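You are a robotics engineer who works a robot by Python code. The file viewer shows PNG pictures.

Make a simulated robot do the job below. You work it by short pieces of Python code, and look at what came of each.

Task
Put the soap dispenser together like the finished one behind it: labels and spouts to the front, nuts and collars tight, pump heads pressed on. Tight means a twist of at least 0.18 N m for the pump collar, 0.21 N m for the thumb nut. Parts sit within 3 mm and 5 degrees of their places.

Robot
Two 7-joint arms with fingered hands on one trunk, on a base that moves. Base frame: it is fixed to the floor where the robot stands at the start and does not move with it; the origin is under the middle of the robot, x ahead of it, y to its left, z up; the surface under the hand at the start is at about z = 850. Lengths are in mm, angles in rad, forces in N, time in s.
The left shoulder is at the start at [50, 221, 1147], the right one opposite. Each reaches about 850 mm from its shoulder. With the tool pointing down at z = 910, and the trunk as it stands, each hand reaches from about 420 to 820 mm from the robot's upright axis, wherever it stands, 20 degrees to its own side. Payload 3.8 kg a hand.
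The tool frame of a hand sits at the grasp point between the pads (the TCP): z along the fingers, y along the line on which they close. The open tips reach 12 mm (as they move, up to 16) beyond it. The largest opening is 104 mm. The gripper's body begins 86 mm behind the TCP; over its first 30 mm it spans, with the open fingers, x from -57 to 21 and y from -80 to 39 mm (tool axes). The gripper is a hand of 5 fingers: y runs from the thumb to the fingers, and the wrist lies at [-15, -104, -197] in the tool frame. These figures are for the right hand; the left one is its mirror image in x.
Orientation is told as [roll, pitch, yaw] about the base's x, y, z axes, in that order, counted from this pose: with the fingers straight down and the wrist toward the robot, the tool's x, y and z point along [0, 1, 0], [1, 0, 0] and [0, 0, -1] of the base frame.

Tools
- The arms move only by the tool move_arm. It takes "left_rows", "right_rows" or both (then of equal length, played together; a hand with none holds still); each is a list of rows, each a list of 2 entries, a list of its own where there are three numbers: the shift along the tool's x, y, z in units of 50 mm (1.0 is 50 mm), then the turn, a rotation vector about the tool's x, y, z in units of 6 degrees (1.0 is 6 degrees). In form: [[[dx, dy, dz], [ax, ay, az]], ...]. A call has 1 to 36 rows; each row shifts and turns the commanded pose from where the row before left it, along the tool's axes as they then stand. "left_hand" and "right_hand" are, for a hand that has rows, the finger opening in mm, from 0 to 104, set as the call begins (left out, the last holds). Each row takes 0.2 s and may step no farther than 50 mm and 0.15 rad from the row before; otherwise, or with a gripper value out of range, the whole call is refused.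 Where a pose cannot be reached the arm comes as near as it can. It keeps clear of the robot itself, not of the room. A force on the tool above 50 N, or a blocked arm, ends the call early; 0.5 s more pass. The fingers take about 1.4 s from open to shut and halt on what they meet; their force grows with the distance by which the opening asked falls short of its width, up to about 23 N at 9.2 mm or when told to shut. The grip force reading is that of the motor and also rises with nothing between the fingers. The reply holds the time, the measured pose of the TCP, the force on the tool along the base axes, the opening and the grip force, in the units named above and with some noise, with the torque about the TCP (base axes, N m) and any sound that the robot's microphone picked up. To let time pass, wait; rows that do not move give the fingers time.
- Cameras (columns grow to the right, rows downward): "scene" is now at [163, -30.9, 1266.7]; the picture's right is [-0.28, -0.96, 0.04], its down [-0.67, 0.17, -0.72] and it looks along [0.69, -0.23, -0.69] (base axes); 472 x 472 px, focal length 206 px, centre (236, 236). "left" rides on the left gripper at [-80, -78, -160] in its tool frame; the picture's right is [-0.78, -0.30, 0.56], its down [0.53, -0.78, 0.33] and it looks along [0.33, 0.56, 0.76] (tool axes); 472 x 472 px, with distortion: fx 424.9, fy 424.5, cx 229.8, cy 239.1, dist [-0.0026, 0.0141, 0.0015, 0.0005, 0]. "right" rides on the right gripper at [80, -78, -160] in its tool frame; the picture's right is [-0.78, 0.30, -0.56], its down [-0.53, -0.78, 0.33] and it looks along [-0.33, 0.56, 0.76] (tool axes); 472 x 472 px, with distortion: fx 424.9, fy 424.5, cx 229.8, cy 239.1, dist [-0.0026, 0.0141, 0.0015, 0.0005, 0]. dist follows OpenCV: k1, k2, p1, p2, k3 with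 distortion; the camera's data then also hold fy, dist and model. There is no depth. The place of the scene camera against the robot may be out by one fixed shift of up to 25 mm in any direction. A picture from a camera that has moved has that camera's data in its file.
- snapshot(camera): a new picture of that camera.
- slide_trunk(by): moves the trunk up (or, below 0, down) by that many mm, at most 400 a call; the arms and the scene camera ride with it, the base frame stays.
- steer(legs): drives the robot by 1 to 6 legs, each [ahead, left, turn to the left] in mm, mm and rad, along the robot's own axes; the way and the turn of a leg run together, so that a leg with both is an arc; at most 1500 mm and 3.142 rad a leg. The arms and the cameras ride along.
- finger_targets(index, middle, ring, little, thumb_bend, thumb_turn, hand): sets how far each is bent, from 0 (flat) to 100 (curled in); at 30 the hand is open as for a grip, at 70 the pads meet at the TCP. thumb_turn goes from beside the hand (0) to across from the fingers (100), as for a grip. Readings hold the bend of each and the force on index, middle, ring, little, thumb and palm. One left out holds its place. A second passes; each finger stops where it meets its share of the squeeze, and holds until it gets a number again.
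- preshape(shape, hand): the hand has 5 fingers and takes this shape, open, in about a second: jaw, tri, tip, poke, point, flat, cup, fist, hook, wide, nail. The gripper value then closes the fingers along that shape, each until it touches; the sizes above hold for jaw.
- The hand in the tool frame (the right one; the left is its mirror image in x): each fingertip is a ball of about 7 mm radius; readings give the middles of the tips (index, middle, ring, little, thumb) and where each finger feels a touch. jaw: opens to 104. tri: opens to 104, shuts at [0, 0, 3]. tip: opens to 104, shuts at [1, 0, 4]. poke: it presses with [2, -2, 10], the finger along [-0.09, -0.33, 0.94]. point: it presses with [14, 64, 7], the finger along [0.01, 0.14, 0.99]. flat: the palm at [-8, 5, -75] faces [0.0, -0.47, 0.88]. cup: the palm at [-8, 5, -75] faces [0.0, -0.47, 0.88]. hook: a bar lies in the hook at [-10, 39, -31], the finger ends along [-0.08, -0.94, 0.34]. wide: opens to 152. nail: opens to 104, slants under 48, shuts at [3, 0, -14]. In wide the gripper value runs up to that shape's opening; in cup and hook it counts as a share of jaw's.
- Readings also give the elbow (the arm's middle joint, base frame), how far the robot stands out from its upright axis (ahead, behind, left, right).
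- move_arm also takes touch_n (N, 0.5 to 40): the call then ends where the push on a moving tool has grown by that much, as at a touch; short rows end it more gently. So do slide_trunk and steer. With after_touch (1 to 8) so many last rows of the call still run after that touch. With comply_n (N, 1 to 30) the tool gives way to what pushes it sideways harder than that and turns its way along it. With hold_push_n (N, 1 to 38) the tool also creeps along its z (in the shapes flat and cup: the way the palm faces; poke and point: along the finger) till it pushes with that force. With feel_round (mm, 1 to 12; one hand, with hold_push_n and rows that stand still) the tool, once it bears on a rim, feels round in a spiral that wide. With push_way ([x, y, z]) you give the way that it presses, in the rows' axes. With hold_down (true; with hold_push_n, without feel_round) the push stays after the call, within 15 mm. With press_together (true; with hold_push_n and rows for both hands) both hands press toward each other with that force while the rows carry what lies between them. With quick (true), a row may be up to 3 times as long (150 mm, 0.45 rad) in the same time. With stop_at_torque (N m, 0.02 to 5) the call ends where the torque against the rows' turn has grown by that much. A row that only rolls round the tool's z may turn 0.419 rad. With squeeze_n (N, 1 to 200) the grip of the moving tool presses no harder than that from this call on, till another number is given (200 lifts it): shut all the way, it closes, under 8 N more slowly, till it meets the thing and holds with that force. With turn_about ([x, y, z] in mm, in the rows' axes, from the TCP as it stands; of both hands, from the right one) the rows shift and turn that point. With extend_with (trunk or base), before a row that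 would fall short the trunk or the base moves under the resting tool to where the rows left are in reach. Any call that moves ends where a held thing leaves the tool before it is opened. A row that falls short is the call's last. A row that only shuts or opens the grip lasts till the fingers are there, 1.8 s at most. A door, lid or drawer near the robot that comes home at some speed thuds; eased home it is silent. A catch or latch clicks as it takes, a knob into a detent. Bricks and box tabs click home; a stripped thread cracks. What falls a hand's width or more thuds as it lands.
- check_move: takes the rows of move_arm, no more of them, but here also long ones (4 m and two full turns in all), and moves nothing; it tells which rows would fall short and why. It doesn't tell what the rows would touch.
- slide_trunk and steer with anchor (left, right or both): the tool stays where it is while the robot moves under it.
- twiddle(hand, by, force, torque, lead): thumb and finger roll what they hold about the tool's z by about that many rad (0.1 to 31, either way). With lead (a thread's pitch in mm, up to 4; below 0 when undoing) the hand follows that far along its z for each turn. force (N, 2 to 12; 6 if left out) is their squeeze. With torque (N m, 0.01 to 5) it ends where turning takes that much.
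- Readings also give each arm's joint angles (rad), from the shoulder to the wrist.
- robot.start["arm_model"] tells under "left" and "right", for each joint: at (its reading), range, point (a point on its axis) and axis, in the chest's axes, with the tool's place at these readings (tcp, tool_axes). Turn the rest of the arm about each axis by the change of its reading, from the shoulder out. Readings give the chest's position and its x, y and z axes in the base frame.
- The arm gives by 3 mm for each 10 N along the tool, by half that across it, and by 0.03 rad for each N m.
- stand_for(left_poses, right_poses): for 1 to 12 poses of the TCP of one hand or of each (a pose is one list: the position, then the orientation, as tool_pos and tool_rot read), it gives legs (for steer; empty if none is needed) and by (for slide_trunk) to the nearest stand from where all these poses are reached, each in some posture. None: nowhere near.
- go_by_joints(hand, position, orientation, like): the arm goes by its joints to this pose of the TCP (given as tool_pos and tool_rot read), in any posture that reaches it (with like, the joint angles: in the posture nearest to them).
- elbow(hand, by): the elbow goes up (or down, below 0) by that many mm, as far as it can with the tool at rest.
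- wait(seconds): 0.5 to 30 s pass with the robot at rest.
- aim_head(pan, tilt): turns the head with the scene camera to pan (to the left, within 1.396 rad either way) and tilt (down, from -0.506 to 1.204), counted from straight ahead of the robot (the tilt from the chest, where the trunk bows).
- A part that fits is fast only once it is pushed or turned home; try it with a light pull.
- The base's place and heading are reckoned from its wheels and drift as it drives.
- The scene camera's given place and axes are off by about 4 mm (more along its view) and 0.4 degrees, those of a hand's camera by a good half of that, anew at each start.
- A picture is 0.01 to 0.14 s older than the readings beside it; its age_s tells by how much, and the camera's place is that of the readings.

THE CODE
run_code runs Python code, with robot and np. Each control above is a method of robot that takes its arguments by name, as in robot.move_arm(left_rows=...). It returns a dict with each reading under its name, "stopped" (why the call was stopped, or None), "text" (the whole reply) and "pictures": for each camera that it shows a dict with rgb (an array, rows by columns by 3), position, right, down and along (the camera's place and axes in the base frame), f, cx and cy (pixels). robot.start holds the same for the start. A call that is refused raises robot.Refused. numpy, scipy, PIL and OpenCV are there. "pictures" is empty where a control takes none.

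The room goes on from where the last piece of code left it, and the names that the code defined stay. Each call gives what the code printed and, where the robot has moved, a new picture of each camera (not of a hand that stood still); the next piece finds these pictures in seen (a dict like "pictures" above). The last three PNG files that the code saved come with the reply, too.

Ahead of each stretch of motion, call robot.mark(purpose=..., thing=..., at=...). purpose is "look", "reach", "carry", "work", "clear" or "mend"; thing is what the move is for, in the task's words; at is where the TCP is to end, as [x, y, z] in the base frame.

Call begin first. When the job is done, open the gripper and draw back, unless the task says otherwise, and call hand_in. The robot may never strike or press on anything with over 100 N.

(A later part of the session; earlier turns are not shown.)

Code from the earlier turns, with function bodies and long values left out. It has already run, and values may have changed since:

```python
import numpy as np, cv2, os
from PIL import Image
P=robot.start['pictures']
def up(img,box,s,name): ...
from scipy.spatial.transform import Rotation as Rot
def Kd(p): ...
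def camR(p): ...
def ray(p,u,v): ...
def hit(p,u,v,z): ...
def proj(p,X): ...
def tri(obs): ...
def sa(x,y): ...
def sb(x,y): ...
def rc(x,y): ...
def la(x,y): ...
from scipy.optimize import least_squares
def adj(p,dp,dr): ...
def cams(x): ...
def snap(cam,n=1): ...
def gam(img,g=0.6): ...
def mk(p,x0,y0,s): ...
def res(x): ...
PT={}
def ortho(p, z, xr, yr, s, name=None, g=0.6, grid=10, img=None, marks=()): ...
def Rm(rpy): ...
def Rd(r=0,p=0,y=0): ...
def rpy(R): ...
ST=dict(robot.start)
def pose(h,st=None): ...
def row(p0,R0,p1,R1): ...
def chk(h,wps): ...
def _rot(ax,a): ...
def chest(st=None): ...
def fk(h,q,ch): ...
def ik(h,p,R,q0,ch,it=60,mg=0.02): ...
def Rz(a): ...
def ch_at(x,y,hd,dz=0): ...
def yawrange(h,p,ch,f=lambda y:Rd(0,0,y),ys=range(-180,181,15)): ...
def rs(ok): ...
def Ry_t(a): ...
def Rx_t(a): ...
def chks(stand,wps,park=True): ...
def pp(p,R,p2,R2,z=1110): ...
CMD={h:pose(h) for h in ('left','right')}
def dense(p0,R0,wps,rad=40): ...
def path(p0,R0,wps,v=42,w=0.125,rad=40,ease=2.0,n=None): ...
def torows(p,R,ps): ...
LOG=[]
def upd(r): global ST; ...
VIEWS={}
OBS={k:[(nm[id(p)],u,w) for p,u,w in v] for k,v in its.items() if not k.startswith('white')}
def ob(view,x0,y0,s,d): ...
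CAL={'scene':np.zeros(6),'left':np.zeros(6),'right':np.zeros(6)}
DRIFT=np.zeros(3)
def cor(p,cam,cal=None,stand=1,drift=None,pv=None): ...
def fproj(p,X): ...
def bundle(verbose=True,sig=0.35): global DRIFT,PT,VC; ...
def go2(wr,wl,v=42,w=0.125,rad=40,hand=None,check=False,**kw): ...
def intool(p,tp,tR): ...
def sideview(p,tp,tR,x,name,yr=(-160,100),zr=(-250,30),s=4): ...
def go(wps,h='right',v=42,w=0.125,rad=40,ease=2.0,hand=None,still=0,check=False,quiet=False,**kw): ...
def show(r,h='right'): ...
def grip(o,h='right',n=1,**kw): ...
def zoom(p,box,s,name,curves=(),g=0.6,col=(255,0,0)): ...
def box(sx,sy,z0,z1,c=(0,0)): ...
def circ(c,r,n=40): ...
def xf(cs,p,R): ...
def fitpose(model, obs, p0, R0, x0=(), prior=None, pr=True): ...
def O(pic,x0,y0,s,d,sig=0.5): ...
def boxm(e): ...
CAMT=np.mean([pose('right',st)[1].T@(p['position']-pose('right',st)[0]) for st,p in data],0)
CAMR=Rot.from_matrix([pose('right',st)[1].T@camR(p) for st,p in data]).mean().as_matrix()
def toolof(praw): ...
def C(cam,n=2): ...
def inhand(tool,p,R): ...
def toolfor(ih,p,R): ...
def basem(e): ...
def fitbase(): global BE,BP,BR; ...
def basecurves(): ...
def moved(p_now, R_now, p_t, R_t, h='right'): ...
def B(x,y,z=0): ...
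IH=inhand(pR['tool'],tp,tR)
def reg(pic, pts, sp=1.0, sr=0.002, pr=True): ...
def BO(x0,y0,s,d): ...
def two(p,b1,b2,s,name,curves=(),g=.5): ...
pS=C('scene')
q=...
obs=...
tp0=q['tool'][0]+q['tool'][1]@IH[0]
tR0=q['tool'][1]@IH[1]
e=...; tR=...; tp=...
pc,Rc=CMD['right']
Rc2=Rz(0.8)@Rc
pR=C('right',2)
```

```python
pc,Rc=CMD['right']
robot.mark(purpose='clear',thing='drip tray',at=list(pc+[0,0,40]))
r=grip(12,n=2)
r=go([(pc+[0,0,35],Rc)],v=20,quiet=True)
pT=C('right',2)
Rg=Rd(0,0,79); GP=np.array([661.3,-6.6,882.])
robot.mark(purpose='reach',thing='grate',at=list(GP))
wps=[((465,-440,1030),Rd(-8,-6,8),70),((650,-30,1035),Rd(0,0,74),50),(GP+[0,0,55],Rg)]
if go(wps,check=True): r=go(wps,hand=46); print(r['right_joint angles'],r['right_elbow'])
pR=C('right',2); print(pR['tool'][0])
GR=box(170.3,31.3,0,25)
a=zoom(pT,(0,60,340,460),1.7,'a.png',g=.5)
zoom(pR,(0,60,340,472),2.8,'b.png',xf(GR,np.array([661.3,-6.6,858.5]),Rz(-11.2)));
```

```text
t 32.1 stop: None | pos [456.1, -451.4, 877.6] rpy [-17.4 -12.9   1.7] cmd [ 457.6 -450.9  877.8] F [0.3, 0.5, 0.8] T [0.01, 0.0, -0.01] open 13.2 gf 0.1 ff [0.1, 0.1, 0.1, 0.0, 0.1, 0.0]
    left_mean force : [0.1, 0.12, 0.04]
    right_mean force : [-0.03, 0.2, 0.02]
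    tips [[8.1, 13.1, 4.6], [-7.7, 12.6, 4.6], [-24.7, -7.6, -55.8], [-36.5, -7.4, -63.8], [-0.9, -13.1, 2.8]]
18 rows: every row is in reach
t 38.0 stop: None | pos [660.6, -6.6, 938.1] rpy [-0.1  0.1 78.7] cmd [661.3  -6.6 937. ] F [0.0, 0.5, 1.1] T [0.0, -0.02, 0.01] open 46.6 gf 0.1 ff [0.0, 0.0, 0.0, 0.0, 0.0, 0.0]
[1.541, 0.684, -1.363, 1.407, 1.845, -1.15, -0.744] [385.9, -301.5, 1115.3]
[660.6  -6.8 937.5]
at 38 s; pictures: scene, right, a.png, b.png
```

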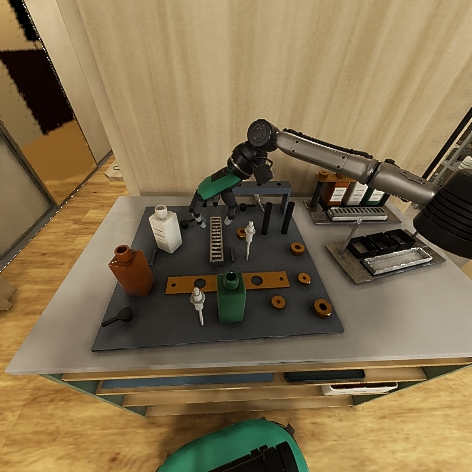

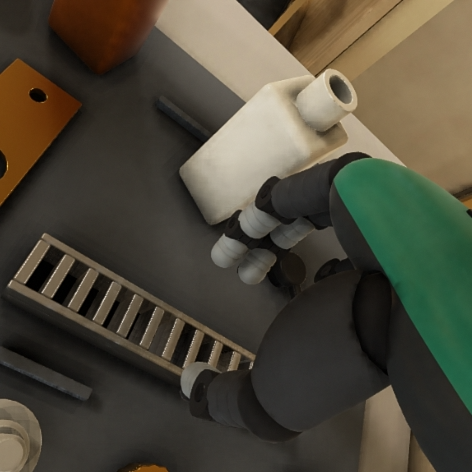

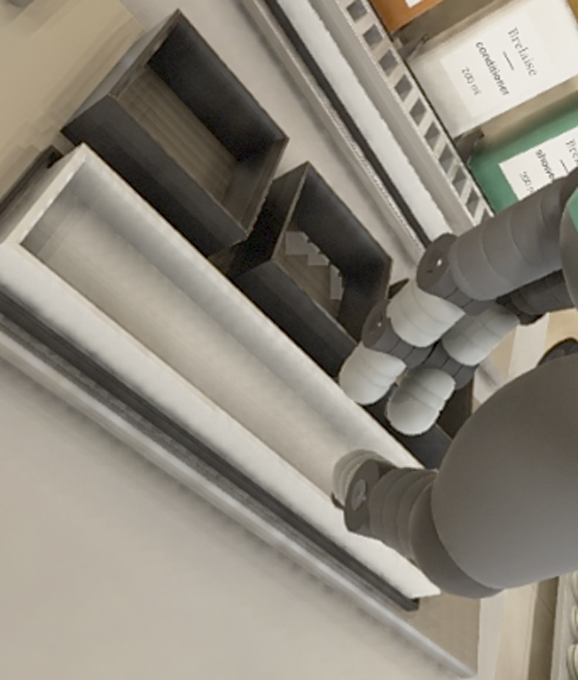

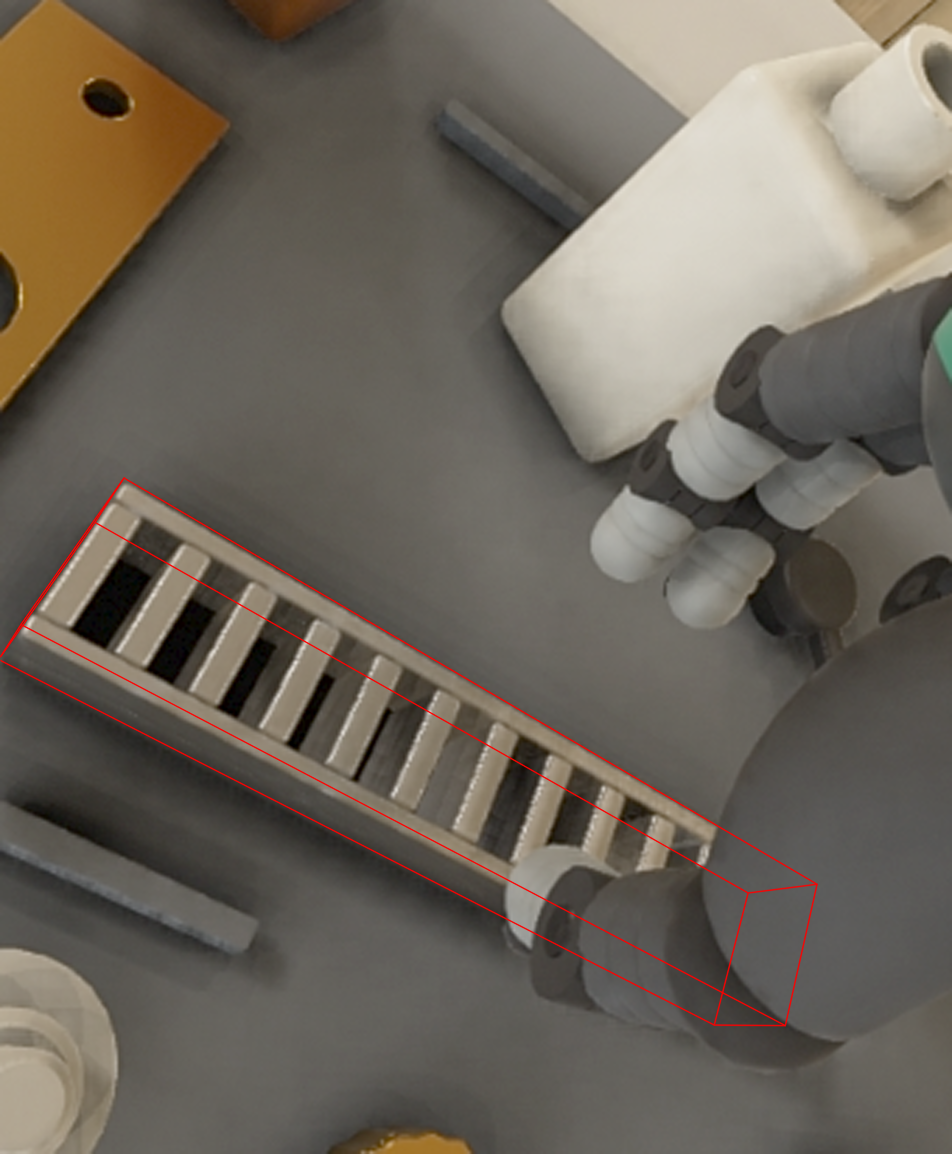

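```python
def tipcircles(p,tips,r=7):
    cs=[]
    for t in tips:
        X=p['tool'][0]+p['tool'][1]@np.array(t); d=X-p['position']; d/=np.linalg.norm(d)
        a=np.cross(d,[0,0,1.]);a/=np.linalg.norm(a);b=np.cross(d,a); th=np.linspace(0,2*np.pi,30)[:,None]
        cs+=[X+r*(np.cos(th)*a+np.sin(th)*b),X[None]]
    return cs
tips=np.array(ST['right_fingertips'])[[0,1,4]]; print(tips)
a=zoom(pR,(165,215,295,410),4.5,None,tipcircles(pR,tips))
b=zoom(pT,(165,215,295,410),4.5,None,tipcircles(pT,np.array(LOG[-2]['right_fingertips'])[[0,1,4]]))
Image.fromarray(np.hstack([a,b])).save('a.png')
VIEWS['R6']=(pR['raw'],'right',1)
ob('R6',0,60,2.8,{'plate hole L':(107,98),'plate BL':(229,124),'grate c3':(124,481),'grate c4':(25,626),'head1':(820,584)})
```

```text
[[  7.8  30.4   3.6]
 [ -7.5  29.5   3.9]
 [ -0.1 -31.4   3.5]]
at 38 s; pictures: a.png
```

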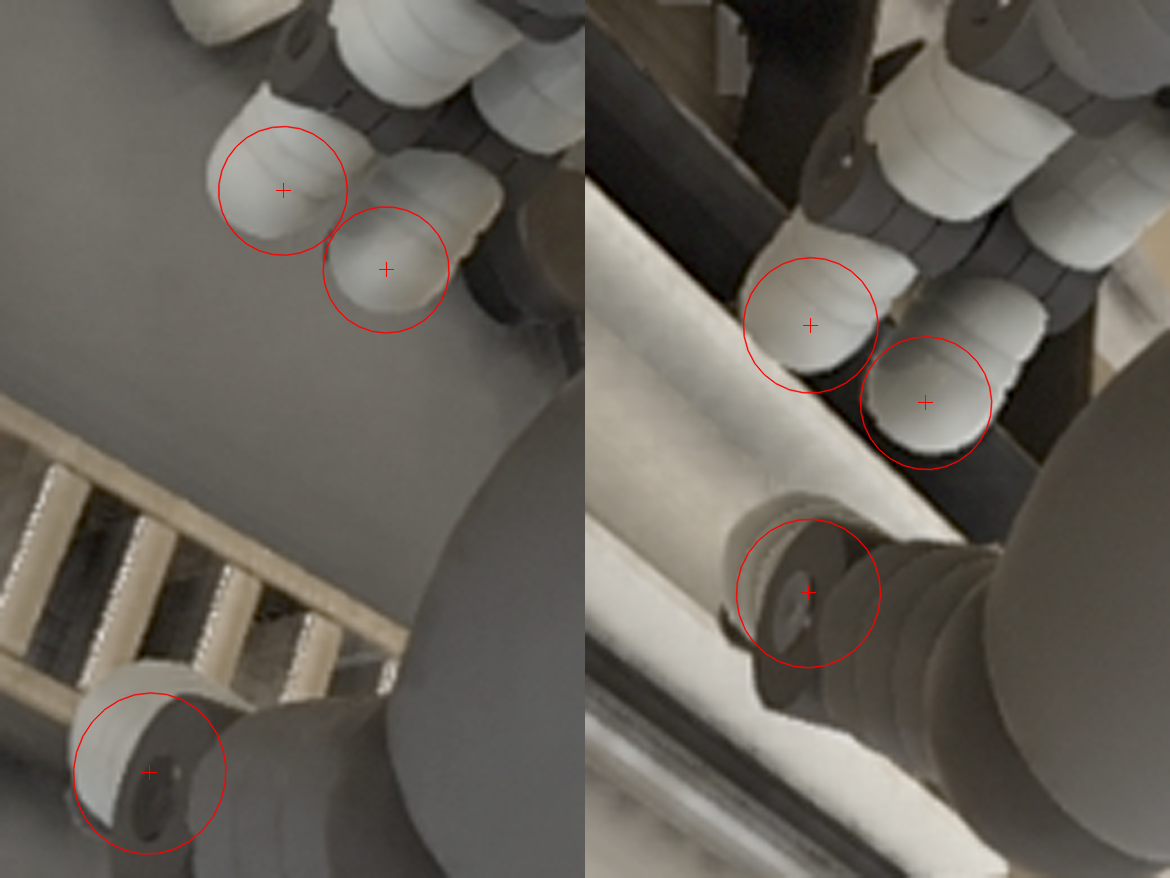

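```python
def fuse(raw,st):
    t1,R1=toolof(raw); t2,R2=pose('right',st)
    t=.4*t1+.6*t2; R=Rot.from_matrix([R1,R2]).mean().as_matrix()
    q=dict(raw); q['position']=t+R@CAMT; q['right'],q['down'],q['along']=(R@CAMR).T; return q
def C(cam,n=2):
    raw=snap(cam,n)
    if cam=='right': raw=fuse(raw,ST)
    p=cor(raw,cam); p['raw']=raw
    if cam=='right': p['tool']=toolof(raw)
    return p
def near(t): return min([robot.start]+LOG,key=lambda r:abs(r['t']-t))
for v,t in (('R0',0),('R1',5.2),('R2',12.5),('R5',25.5),('R6',38.0)):
    VIEWS[v]=(fuse(VIEWS[v][0],near(t)),'right',1 if v!='R0' else 0)
TIPOBS=[(t,165+x/4.5-.5,215+y/4.5-.5) for t,(x,y) in zip([[8.3,30.2,3.9],[-8,29.8,4.2],[0,-31.2,3.2],[8.4,13.2,4.2],[-8.2,13.1,4.3],[-0.4,-13.6,3.0]],[(272,175),(386,252),(145,742),(217,308),(340,390),(212,567)])]
TIPOBS+=[([8.6,21.9,4.3],942/4.3-.5,190+327/4.3-.5),([-8,21.7,4.5],1060/4.3-.5,190+406/4.3-.5)]
NOM=dict(P['right']); NOM['position']=CAMT; NOM['right'],NOM['down'],NOM['along']=CAMR.T
def bundle(verbose=True,sig=0.4):
    global DRIFT,VC,PT
    names=[k for k,v in OBS.items() if len(v)>1]; vn=list(VIEWS); cn=['scene','left','right']
    X0=np.array([tri([(cor(VIEWS[v][0],VIEWS[v][1],stand=VIEWS[v][2]),u,w) for v,u,w in OBS[k]])[0] for k in names])
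    by={v:[(i,u,w) for i,k in enumerate(names) for vv,u,w in OBS[k] if vv==v] for v in vn}
    by={v:(np.array([a[0] for a in b],int),np.array([a[1:] for a in b])) for v,b in by.items() if b}
    nv=len(vn); TX=np.array([a[0] for a in TIPOBS]); TU=np.array([a[1:] for a in TIPOBS])
    def unp(x): return x[:18].reshape(3,6),x[18:21],x[21:21+6*nv].reshape(nv,6),x[21+6*nv:].reshape(-1,3)
    def vc(x):
        cal,dr,pv,X=unp(x); return {v:cor(VIEWS[v][0],VIEWS[v][1],cal[cn.index(VIEWS[v][1])],VIEWS[v][2],dr,pv[i]) for i,v in enumerate(vn)}
    SG={'right':[.6]*3+[.0012]*3,'left':[1.0]*3+[.002]*3,'scene':[1.2]*3+[.002]*3}
    def rs_(x):
        cal,dr,pv,X=unp(x); cs=vc(x); r=[((fproj(cs[v],X[i])-uv)/sig).ravel() for v,(i,uv) in by.items()]
        r+=[cal[0]/([15]*3+[.006]*3),cal[1]/([1.8]*3+[.003]*3),cal[2]/([1.8]*3+[.003]*3),dr/[4,4,.005]]
        r+=[pv[i]/SG[VIEWS[v][1]] for i,v in enumerate(vn)]
        r+=[((fproj(cor(NOM,'right',cal[2]),TX)-TU)/1.2).ravel()]
        return np.concatenate(r)
    x0=np.r_[np.concatenate([CAL[k] for k in cn]),DRIFT,np.zeros(6*nv),X0.ravel()]
    s=least_squares(rs_,x0,x_scale='jac',loss='soft_l1',f_scale=2,max_nfev=20)
    cal,DRIFT,pv,X=unp(s.x)
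    for i,k in enumerate(cn): CAL[k]=cal[i]
    VC=vc(s.x); PT=dict(zip(names,X))
    with np.printoptions(precision=4): print(CAL,DRIFT,s.cost)
    print('right mount shift in tool axes',CAMR@cal[2][:3],'tip res',s.fun[-2*len(TX):]*1.2)
    print({v:pv[i][:3] for i,v in enumerate(vn)})
bundle(False); fitbase()
for k in ('grate c1','grate c2','grate c3','grate c4','plate hole L','plate hole R','sleeve1 top','sleeve2 top','white top','amber top','green top','mat FR','mat BR','tray FL','pump1 top','pump2 top'): print(k,PT[k])
```

```text
{'scene': array([-14.2133,  -4.3737,   1.5042,  -0.0027,  -0.0056,   0.0023]), 'left': array([-0.0733, -2.8896, -0.7771, -0.003 ,  0.0002,  0.0033]), 'right': array([-1.4051,  2.4637, -0.5128, -0.0002,  0.004 ,  0.0012])} [-0.0398 -0.1366 -0.001 ] 106.30292508426422
right mount shift in tool axes [-0.1 -2.6  1.2] tip res [ 0.  -0.4 -0.6  0.3  0.6  1.1  0.9 -1.   0.6 -1.8  0.1  1.7  0.3  1.2 -1.1  0.4]
{'S0': array([-0.9,  0.3, -0.1]), 'L0': array([ 0.5, -0.9,  0.3]), 'R0': array([ 0. ,  0.2, -0. ]), 'S1': array([ 1.1,  0.2, -0.7]), 'L1': array([ 0.4,  0.6, -0. ]), 'R1': array([-0.1, -0.1,  0.1]), 'S2': array([-0., -0., -0.]), 'L2': array([ 0.2, -0.6,  0.2]), 'R2': array([0. , 0.3, 0. ]), 'R5': array([ 0.4, -0.2, -0.1]), 'S5': array([-0.1, -0.4,  0.8]), 'R6': array([-0.9,  0. , -0.1])}
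pose [ 536.3 -446.   862.1] [ 0.  -0.  -0.3] [ 89.8  37.3 143.5 124.6 122.2  65.8  27.1  21.5 -85.  -38.6  92.9   4.9] res [ 0.9  0.4  0.5 -1.  -0.4  0.3  1.6  1.  -1.8  0.9  0.2  1.7  1.8 -1.4  1.3 -1.  -0.1  0.5  1.4  0.6 -0.9 -0.5 -1.5 -0.5  0.8 -1.  -0.5  0.   0.6
 -1.3 -3.2  2.2 -0.6 -0.9  0.3  0.6 -2.3 -1.  -0.6  0.   3.   0.7 -0.5 -0.1  0.2 -0.4  1.3 -0.9  0.1  1.  -0.5 -1.9  1.6 -0.1  0.2  1.2 -0.2 -1.2
  0.8  0.2 -1.3 -0.9  1.7 -0.3  0.3  0.4 -1.7 -0.6 -0.6 -0.2  1.5 -0.1  0.7  0.  -0.8  0.2  0.1 -0.  -0.9  0.4 -0.3  0.6 -1.1 -0.4 -0.3  1.2 -1.2
 -0.  -0.6  0.1  1.4 -0.6 -0.4  1.2  0.   0.4 -0.5  1.1 -0.5 -1.2]
grate c1 [748.5  -9.9 883.6]
grate c2 [741.9 -40.3 884.7]
grate c3 [581.   24.3 881.8]
grate c4 [575.   -6.6 882.9]
plate hole L [550.4 114.5 864.3]
plate hole R [ 501.3 -129.9  865. ]
sleeve1 top [ 665.4 -151.4  964.3]
sleeve2 top [ 653.  -210.2  965.2]
white top [681.  113.8 985.5]
amber top [565.5 185.3 984.8]
green top [457.2   6.6 984.8]
mat FR [ 360.8 -202.3  857.4]
mat BR [ 790.  -286.8  857.6]
tray FL [683.3 202.2 874.4]
pump1 top [582.3 -70.5 987.3]
pump2 top [447.3  65.6 985.9]
at 38 s; pictures: none, as the robot has not moved
```

```python
GP=np.array([661.8,-7.8,882.3]); Rg=Rd(0,0,78.8)
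robot.mark(purpose='reach',thing='grate',at=list(GP))
r=go([(GP,Rg)],v=20)
r=grip(0,squeeze_n=10)
tool_g=(0.5*(pose('right')[0]+GP),Rg)
IH=inhand(tool_g,np.array([661.6,-8.1,858]),Rz(-11.2))
if 24<r['right_opening']<35:
    hp,hR=toolfor(IH,B(-61.9,0,2+22),BR@Rz(-90)); print(hp,np.degrees(rpy(hR)))
    robot.mark(purpose='carry',thing='grate',at=list(hp-[0,0,22]))
    wps=[(GP+[0,0,150],Rg,45),((hp[0],hp[1],1035),hR,60),(hp,hR)]
    if go(wps,check=True): r=go(wps)
    pR=C('right',2); print(pR['tool'][0])
    tp=pR['tool'][0]+pR['tool'][1]@IH[0]; tR=pR['tool'][1]@IH[1]
    zoom(pR,(0,40,340,472),3,'a.png',basecurves()[:7]+xf(GR,tp,tR),g=.5);
```

```text
t 39.4 stop: None | pos [660.7, -8.9, 883.6] rpy [-0.1  0.1 78.7] cmd [661.8  -7.8 882.3] F [0.2, -0.8, 0.0] T [0.03, 0.01, 0.01] open 46.6 gf 0.1 ff [0.0, 0.0, 0.0, 0.0, 0.1, 0.0]
t 40.7 stop: None | pos [660.8, -8.8, 883.9] rpy [-0.1  0.1 78.7] cmd [661.8  -7.8 882.3] F [-0.1, 0.9, -0.5] T [0.01, 0.01, -0.01] open 29.2 gf 10.0 ff [4.0, 1.9, 0.0, 0.0, 5.8, 0.0]
    left_mean force : [0.09, 0.16, -0.05]
    right_mean force : [-0.18, 0.18, 0.14]
    right_touch : [[10.0, 14.4, 4.6], [-9.2, 14.8, 4.0], None, None, [-0.1, -16.7, 3.2]]
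    tips [[8.6, 20.5, 3.9], [-9.5, 20.4, 2.5], [-24.5, -7.0, -57.5], [-36.3, -7.9, -64.2], [0.1, -22.7, 3.0]]
[ 474.1 -445.5  911.2] [ 0.  -0.  -0.3]
20 rows: every row is in reach
t 45.1 stop: None | pos [472.8, -446.6, 911.7] rpy [ 0.1  0.3 -0.1] cmd [ 474.1 -445.5  911.2] F [0.5, 0.6, -2.7] T [0.01, -0.01, -0.01] open 28.0 gf 9.2 ff [4.8, 3.6, 0.0, 0.0, 8.4, 0.0]
    right_touch : [[9.1, 15.0, 3.9], [-9.3, 14.6, 3.9], None, None, [0.1, -18.0, 2.9]]
[ 472.7 -446.1  912. ]
at 45 s; pictures: scene, right, a.png
```

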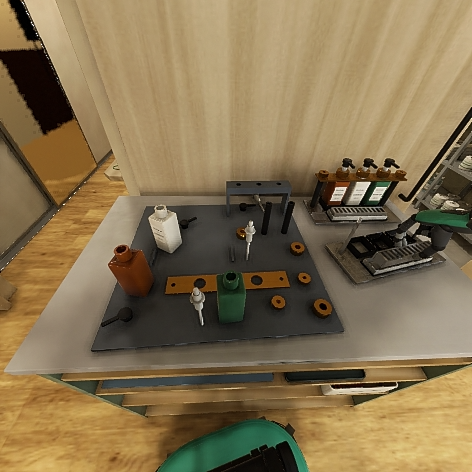

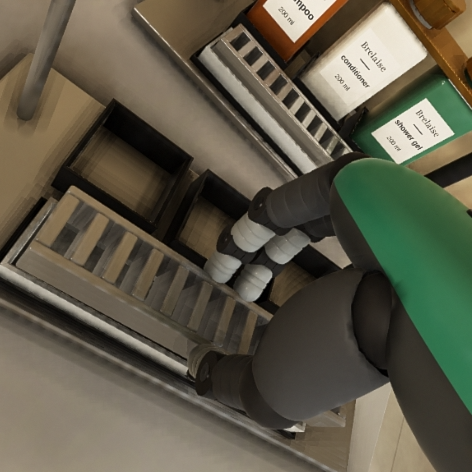

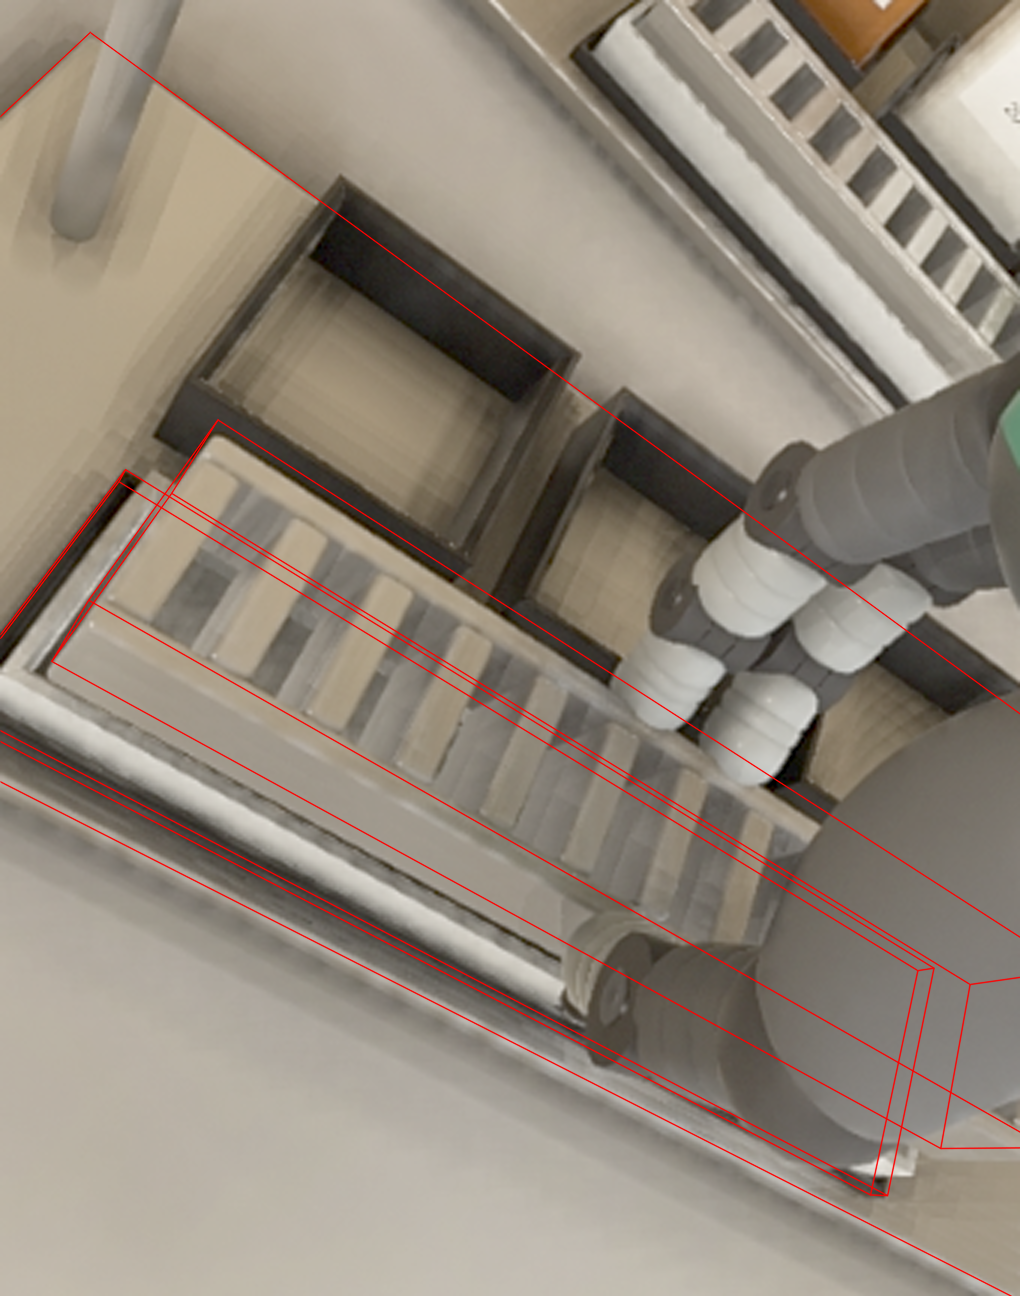

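```python
two(pR,(0,170,100,290),(265,385,365,445),6,'a.png',g=.7)
pS=C('scene'); zoom(pS,(345,225,450,290),9,'b.png');
```

```text
second crop starts at x = 600
at 45 s; pictures: a.png, b.png
```

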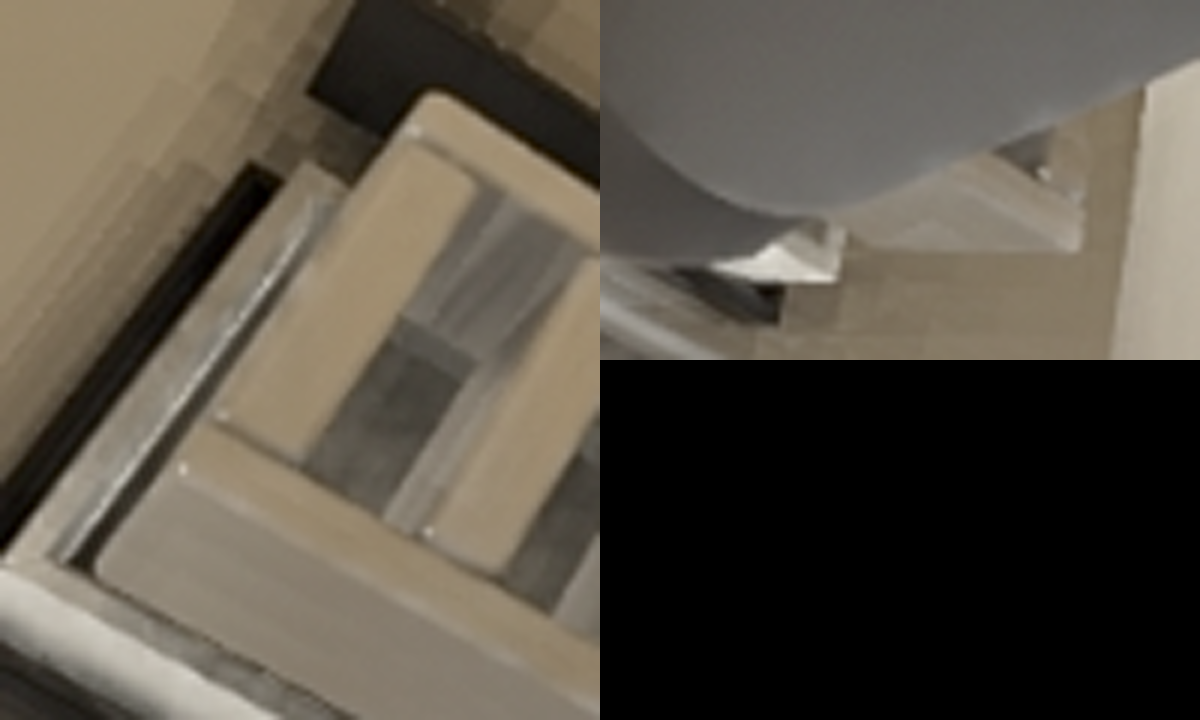

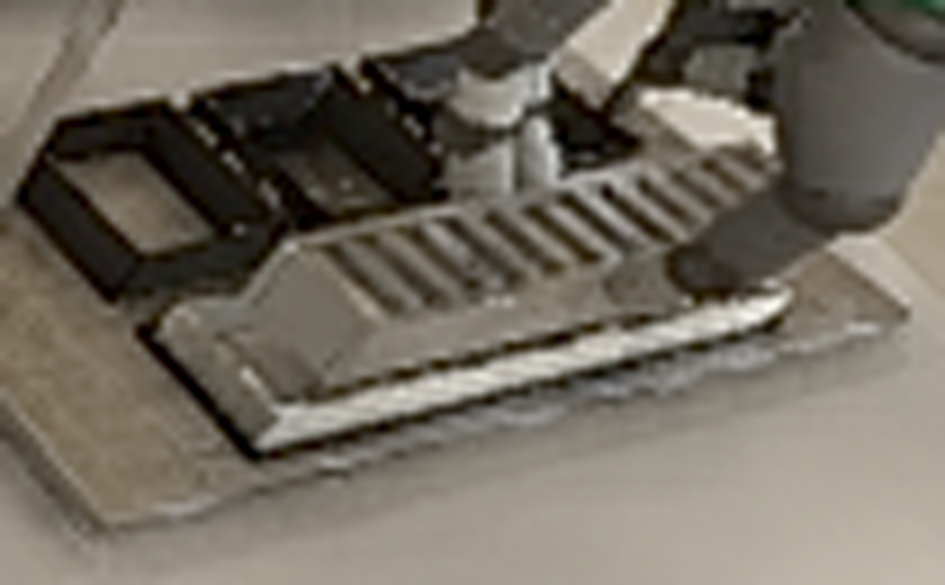

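```python
q=reg(pR,BO(0,40,3,{'b BL':(90,33),'p1 BLt':(341,176),'p1 BRt':(581,354),'p2 BLt':(625,388),'p1 FLt':(194,377),'p3 BRt':(1017,689)})+BO(0,170,6,{'p1 FLb':(305,93),'fr BLt':(250,160)})+BO(165,385,6,{'fr FRt':(779,324)}))
obs=O(q,0,170,6,{'nlt':(307,159),'nrt':(-3,566)})+O(q,165,385,6,{'frt':(838,283)})
trp,trR,_=fitpose(boxm,obs,B(-61.8,0,0),BR@Rz(-90),[179,39,15.7],lambda p,R,e:np.r_[(e-[179,39,15.7])/.2,(p[2]-BP[2])/.2,Rot.from_matrix(R).as_euler('xyz')[:2]/.002])
obs=O(q,0,170,6,{'nlt':(432,82),'nrt':(174,466),'nrb':(91,574)})+O(q,165,385,6,{'frt':(1082,252),'frb':(846,250)})
tp0=q['tool'][0]+q['tool'][1]@IH[0]; tR0=q['tool'][1]@IH[1]
tp,tR,e=fitpose(boxm,obs,tp0,tR0,[170.3,31.3,25],lambda p,R,e:np.r_[(e-[170.5,31.3,25])/[1,.5,1.5],(p-tp0)/1.5,Rot.from_matrix(R@tR0.T).as_rotvec()/.03])
print(BR.T@(trp-BP),BR.T@(tp-BP),q['tool'][0],tp0)
zoom(q,(0,160,365,450),3.2,'a.png',xf(box(*e[:2],0,e[2]),tp,tR)+xf(box(179,39,0,15.7),trp,trR)[1:2],g=.7);
```

```text
reg [-0.1  0.2  0.8] [-0.15, -0.05, -0.02] res px [-0.1  0.4  0.  -0.1 -0.7 -0.3  0.2  0.1 -2.  -0.   6.1  1.8  1.  -0.6  0.   0.4 -0.1 -0.7]
pose [ 474.1 -445.9  862.2] [  0.    0.  -90.8] [179.   39.2  15.8] res [-1.   1.1  0.9 -0.8 -0.4 -0. ]
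pose [ 470.6 -446.3  885.8] [  0.9   1.5 -89.8] [169.9  31.3  26.7] res [ 1.6  0.9 -0.4 -1.6 -1.2  0.7 -0.9  0.9  1.7 -1.7]
[-62.2  -0.2   0.1] [-65.7  -0.6  23.7] [ 472.5 -446.   912.8] [ 472.7 -446.3  887.7]
at 45 s; pictures: a.png
```

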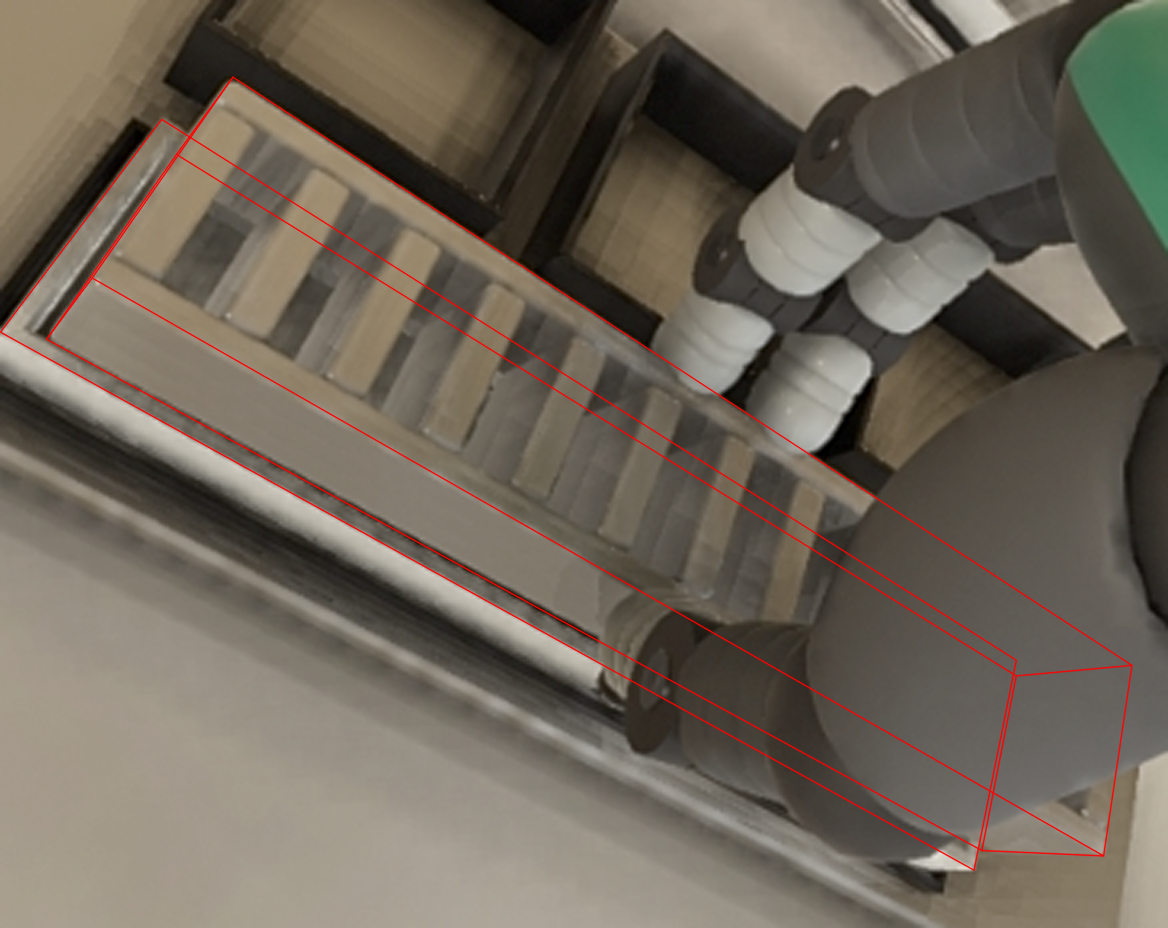

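```python
tR_half=Rot.from_euler('xyz',[0.5,1.0,-89.8],degrees=True).as_matrix()
w1=moved(tp,tR_half,trp+[0,0,18],Rz(-90.6)); w2=moved(tp,tR_half,trp+[0,0,0.5],Rz(-90.6)); print(w1[0],w2[0])
r=go([(w1[0],w1[1],0),w2],v=3.5,ease=.5,touch_n=4)
pR=C('right',2); print(pR['tool'][0])
zoom(pR,(0,130,365,450),3,'a.png',g=.7);
```

```text
[ 477.9 -444.7  905.6] [ 477.9 -444.7  888.1]
t 46.9 stop: stopped in row 6 (right hand): the force on the tool changed by as much as was asked; the commanded pose now lies on the row's line, as far along as the tool got | pos [476.9, -442.5, 901.2] rpy [-0.8  0.5 -1. ] cmd [ 477.9 -444.7  901.2] F [-0.3, 0.2, -0.8] T [0.01, -0.03, -0.04] open 27.1 gf 10.4 ff [4.6, 4.4, 0.0, 0.0, 9.0, 0.1]
    right_touch : [[8.4, 15.4, 4.2], [-9.6, 15.3, 4.0], None, None, [-1.1, -17.3, 2.8]]
[ 477.  -443.1  901.6]
at 47 s; pictures: scene, right, a.png
```

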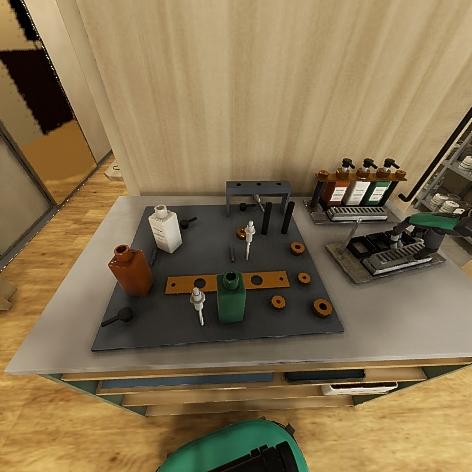

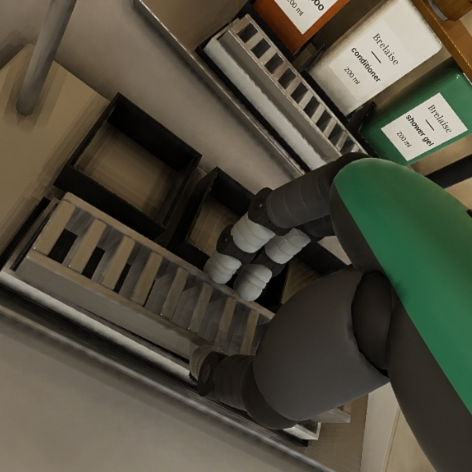

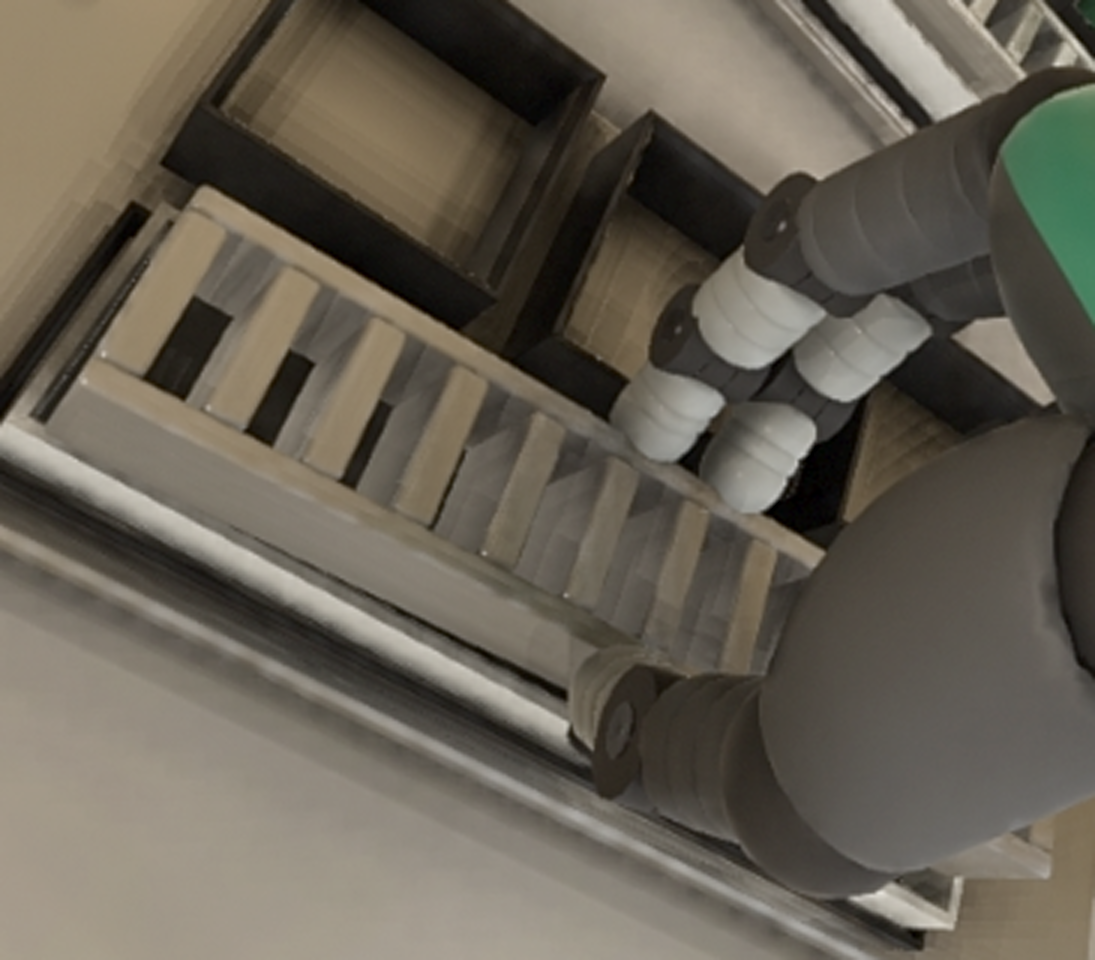

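```python
two(pR,(0,170,100,290),(270,385,370,460),6,'a.png',g=.7)
pS=C('scene'); zoom(pS,(345,225,450,290),9,'b.png');
```

```text
second crop starts at x = 600
at 47 s; pictures: a.png, b.png
```

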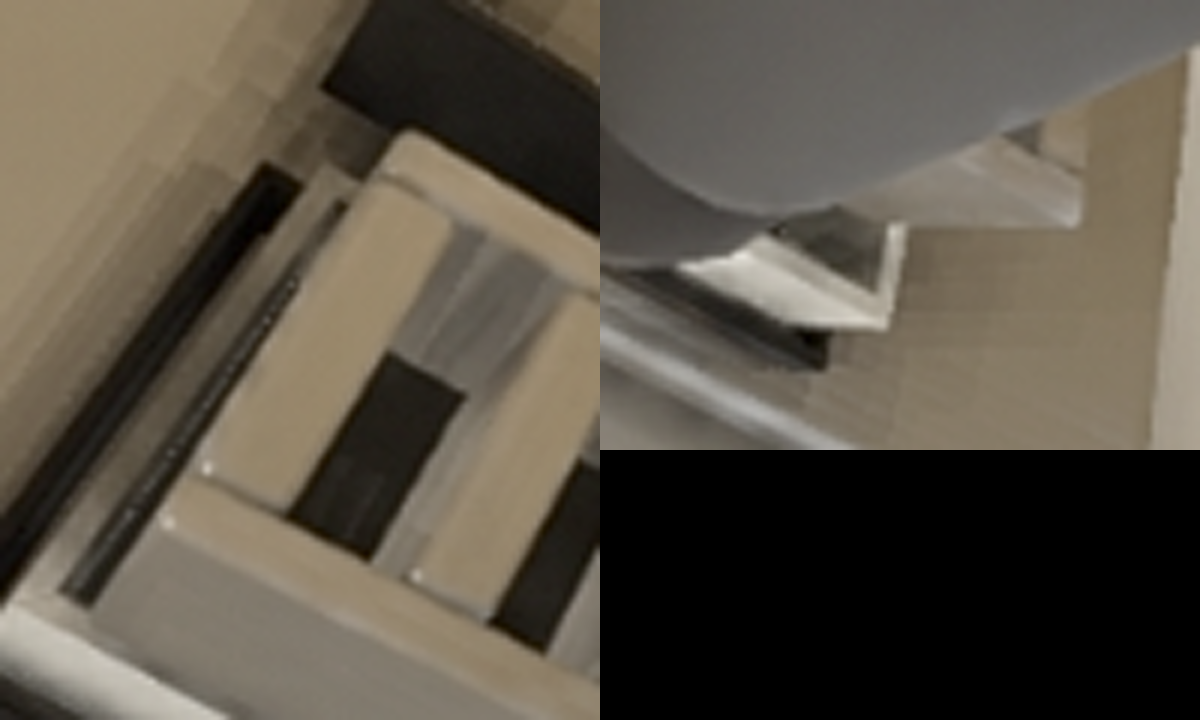

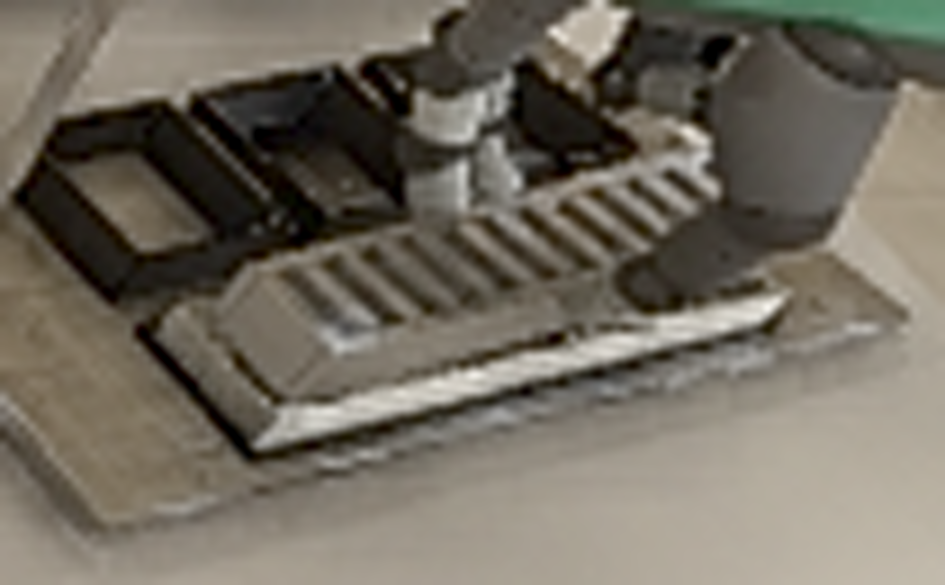

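```python
tm=boxm([179,39.2,15.8])
q=reg(pR,BO(0,130,3,{'p1 BRt':(606,75),'p2 BLt':(652,110)})+BO(0,170,6,{'p1 FLb':(318,87),'fr BLt':(266,160)})+BO(170,385,6,{'fr FRt':(828,369)})+[(trR@tm['nlt']+trp,326/6-.5,170+160/6-.5),(trR@tm['frt']+trp,170+888/6-.5,385+328/6-.5)])
obs=O(q,0,170,6,{'nlt':(404,121),'nrt':(158,521)})+O(q,170,385,6,{'frt':(1081,228),'frb':(850,226)})
tp0=q['tool'][0]+q['tool'][1]@IH[0]; tR0=q['tool'][1]@IH[1]
tp,tR,e=fitpose(boxm,obs,tp0,tR0,[170,31.3,26.5],lambda p,R,e:np.r_[(e-[170,31.3,26.5])/[.3,.3,.5],(p-tp0)/[1.5,3,1.5],Rot.from_matrix(R@tR0.T).as_rotvec()/[.1,.03,.03]])
print(q['tool'][0])
for k,v in boxm(e).items():
    if k[2]=='b': print(k,trR.T@(tR@v+tp-trp))
```

```text
reg [-0.  -0.7  0.4] [-0.04, -0.02, 0.06] res px [-0.6 -0.3  0.2  0.2  1.3 -0.7 -0.3  0.2 -0.2 -0.5 -0.3  0.6  0.5  0.5]
pose [ 473.6 -444.9  876.8] [ -0.4   0.8 -88.2] [170.   31.3  26.6] res [ 0.8  0.4 -0.7 -0.3 -0.1 -0.1  0.1 -0.1]
[ 477.  -443.8  902. ]
nlb [-86.6  11.2  15.7]
nrb [-85.2 -20.1  16. ]
flb [83.2 19.1 13.3]
frb [ 84.6 -12.2  13.5]
at 47 s; pictures: none, as the robot has not moved
```

```python
qs=reg(pS,BO(345,225,9,{'p1 FLb':(112,303),'fr BLt':(137,331),'fr FLb':(255,460),'b FL':(105,528),'b FR':(908,322),'p1 BRt':(168,100),'p2 BRt':(337,65)})+[(trR@tm[k]+trp,345+x/9-.5,225+y/9-.5) for k,(x,y) in {'nrt':(280,410),'frt':(797,288)}.items()],sp=2,sr=.003)
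obs2=obs+O(qs,345,225,9,{'nlt':(250,266),'nrt':(338,347),'flt':(703,138)},.5)
tp,tR,e=fitpose(boxm,obs2,tp0,tR0,[170,31.3,26.5],lambda p,R,e:np.r_[(e-[170,31.3,26.5])/[.3,.3,.5],(p-tp0)/[1.5,3,2],Rot.from_matrix(R@tR0.T).as_rotvec()/[.2,.05,.03]])
for k,v in boxm(e).items():
    if k[2]=='b': print(k,trR.T@(tR@v+tp-trp))
cs=xf(box(*e[:2],0,e[2]),tp,tR)+xf(box(179,39,0,15.7),trp,trR)[1:2]
zoom(qs,(355,232,440,282),11,'b.png',cs); zoom(q,(0,170,365,450),3,'a.png',cs,g=.7);
```

```text
reg [ 0.3  0.2 -0.1] [0.0, -0.01, 0.04] res px [-0.4  0.3  0.6 -0.7 -0.3  0.6  0.4 -0.9  0.5 -0.9 -0.2 -0.2 -0.  -0.   0.   0.7 -0.7  0.8]
pose [ 474.1 -445.2  875.9] [ -0.3   0.3 -88.4] [170.   31.5  26.7] res [ 0.9  0.7 -0.8 -0.8 -0.3 -0.5  0.4 -0.2  0.1 -0.3  1.1  1.3  1.5  1.7]
nlb [-86.4  12.1  14. ]
nrb [-85.  -19.4  14.2]
flb [83.5 19.4 13.2]
frb [ 84.8 -12.1  13.4]
at 47 s; pictures: b.png, a.png
```

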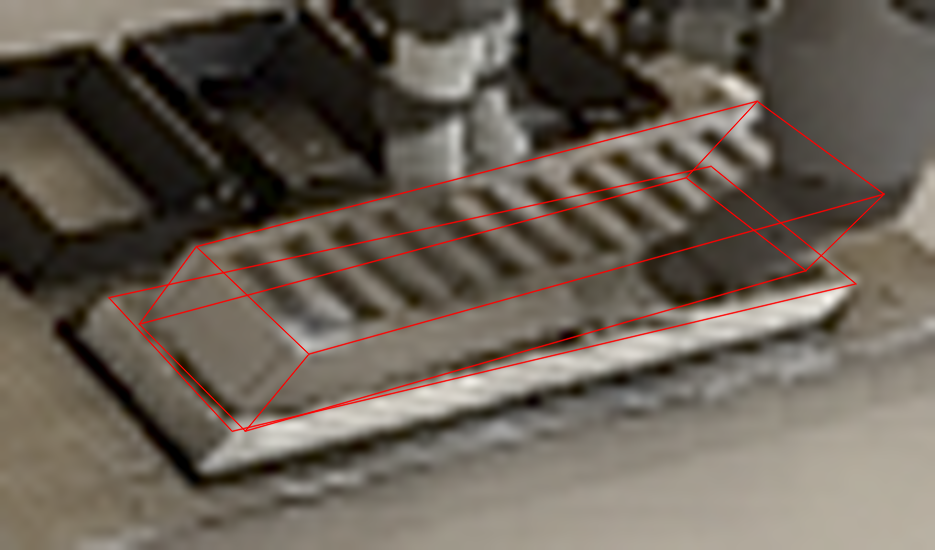

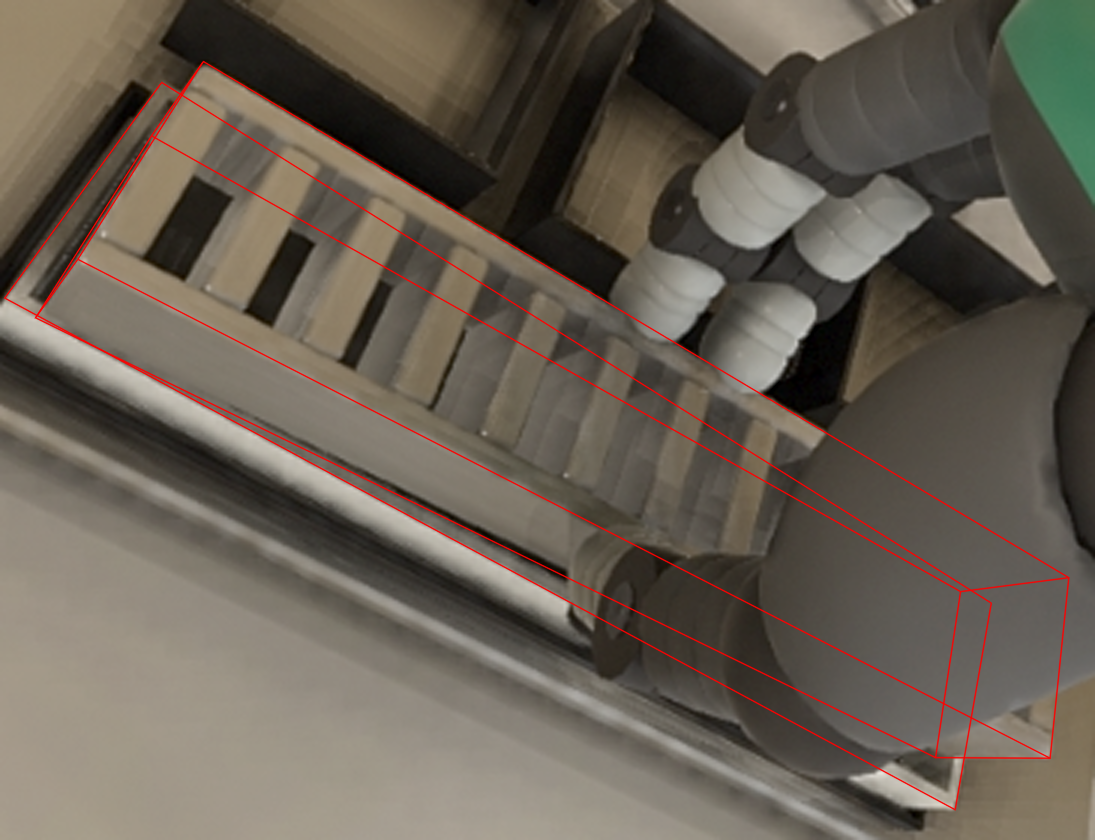

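```python
def linres(pic,A,B_,u,v):
    a,b=fproj(pic,np.array([A,B_])); d=(b-a)/np.linalg.norm(b-a); w=np.array([u,v])-a; return d[0]*w[1]-d[1]*w[0]
def pri(p,R,e):
    m={k:R@v+p for k,v in boxm(e).items()}; l=trR.T@(m['nrb']-trp)
    return np.r_[(e-[170,31.3,25.5])/[.3,.3,1.0],(p-tp0)/[1.5,3,2],Rot.from_matrix(R@tR0.T).as_rotvec()/[.2,.05,.03],min(0,l[1]+16.9)/.1,
      linres(q,m['nrb'],m['frb'],565/3-.5,170+572/3-.5)/.7,linres(q,m['nrb'],m['frb'],330/3-.5,170+447/3-.5)/.7,linres(q,m['frb'],m['frt'],170+920/6-.5,385+226/6-.5)/.5,linres(q,m['nrb'],m['nrt'],92/6-.5,170+607/6-.5)/.7]
tp,tR,e=fitpose(boxm,[o for o in obs2 if o[1]!='frb'],tp0,tR0,[170,31.3,25.5],pri)
for k,v in boxm(e).items():
    if k[2]=='b': print(k,trR.T@(tR@v+tp-trp))
```

```text
pose [ 475.6 -445.7  875.9] [  2.3  -0.8 -88.9] [170.   31.3  25.9] res [ 2.   0.6 -1.1 -1.9 -0.3  0.8 -1.  -0.1 -1.2  2.1  2.8  1.2]
nlb [-85.8  14.3  13.3]
nrb [-84.7 -17.   12. ]
flb [84.1 20.  15.5]
frb [ 85.2 -11.2  14.3]
at 47 s; pictures: none, as the robot has not moved
```

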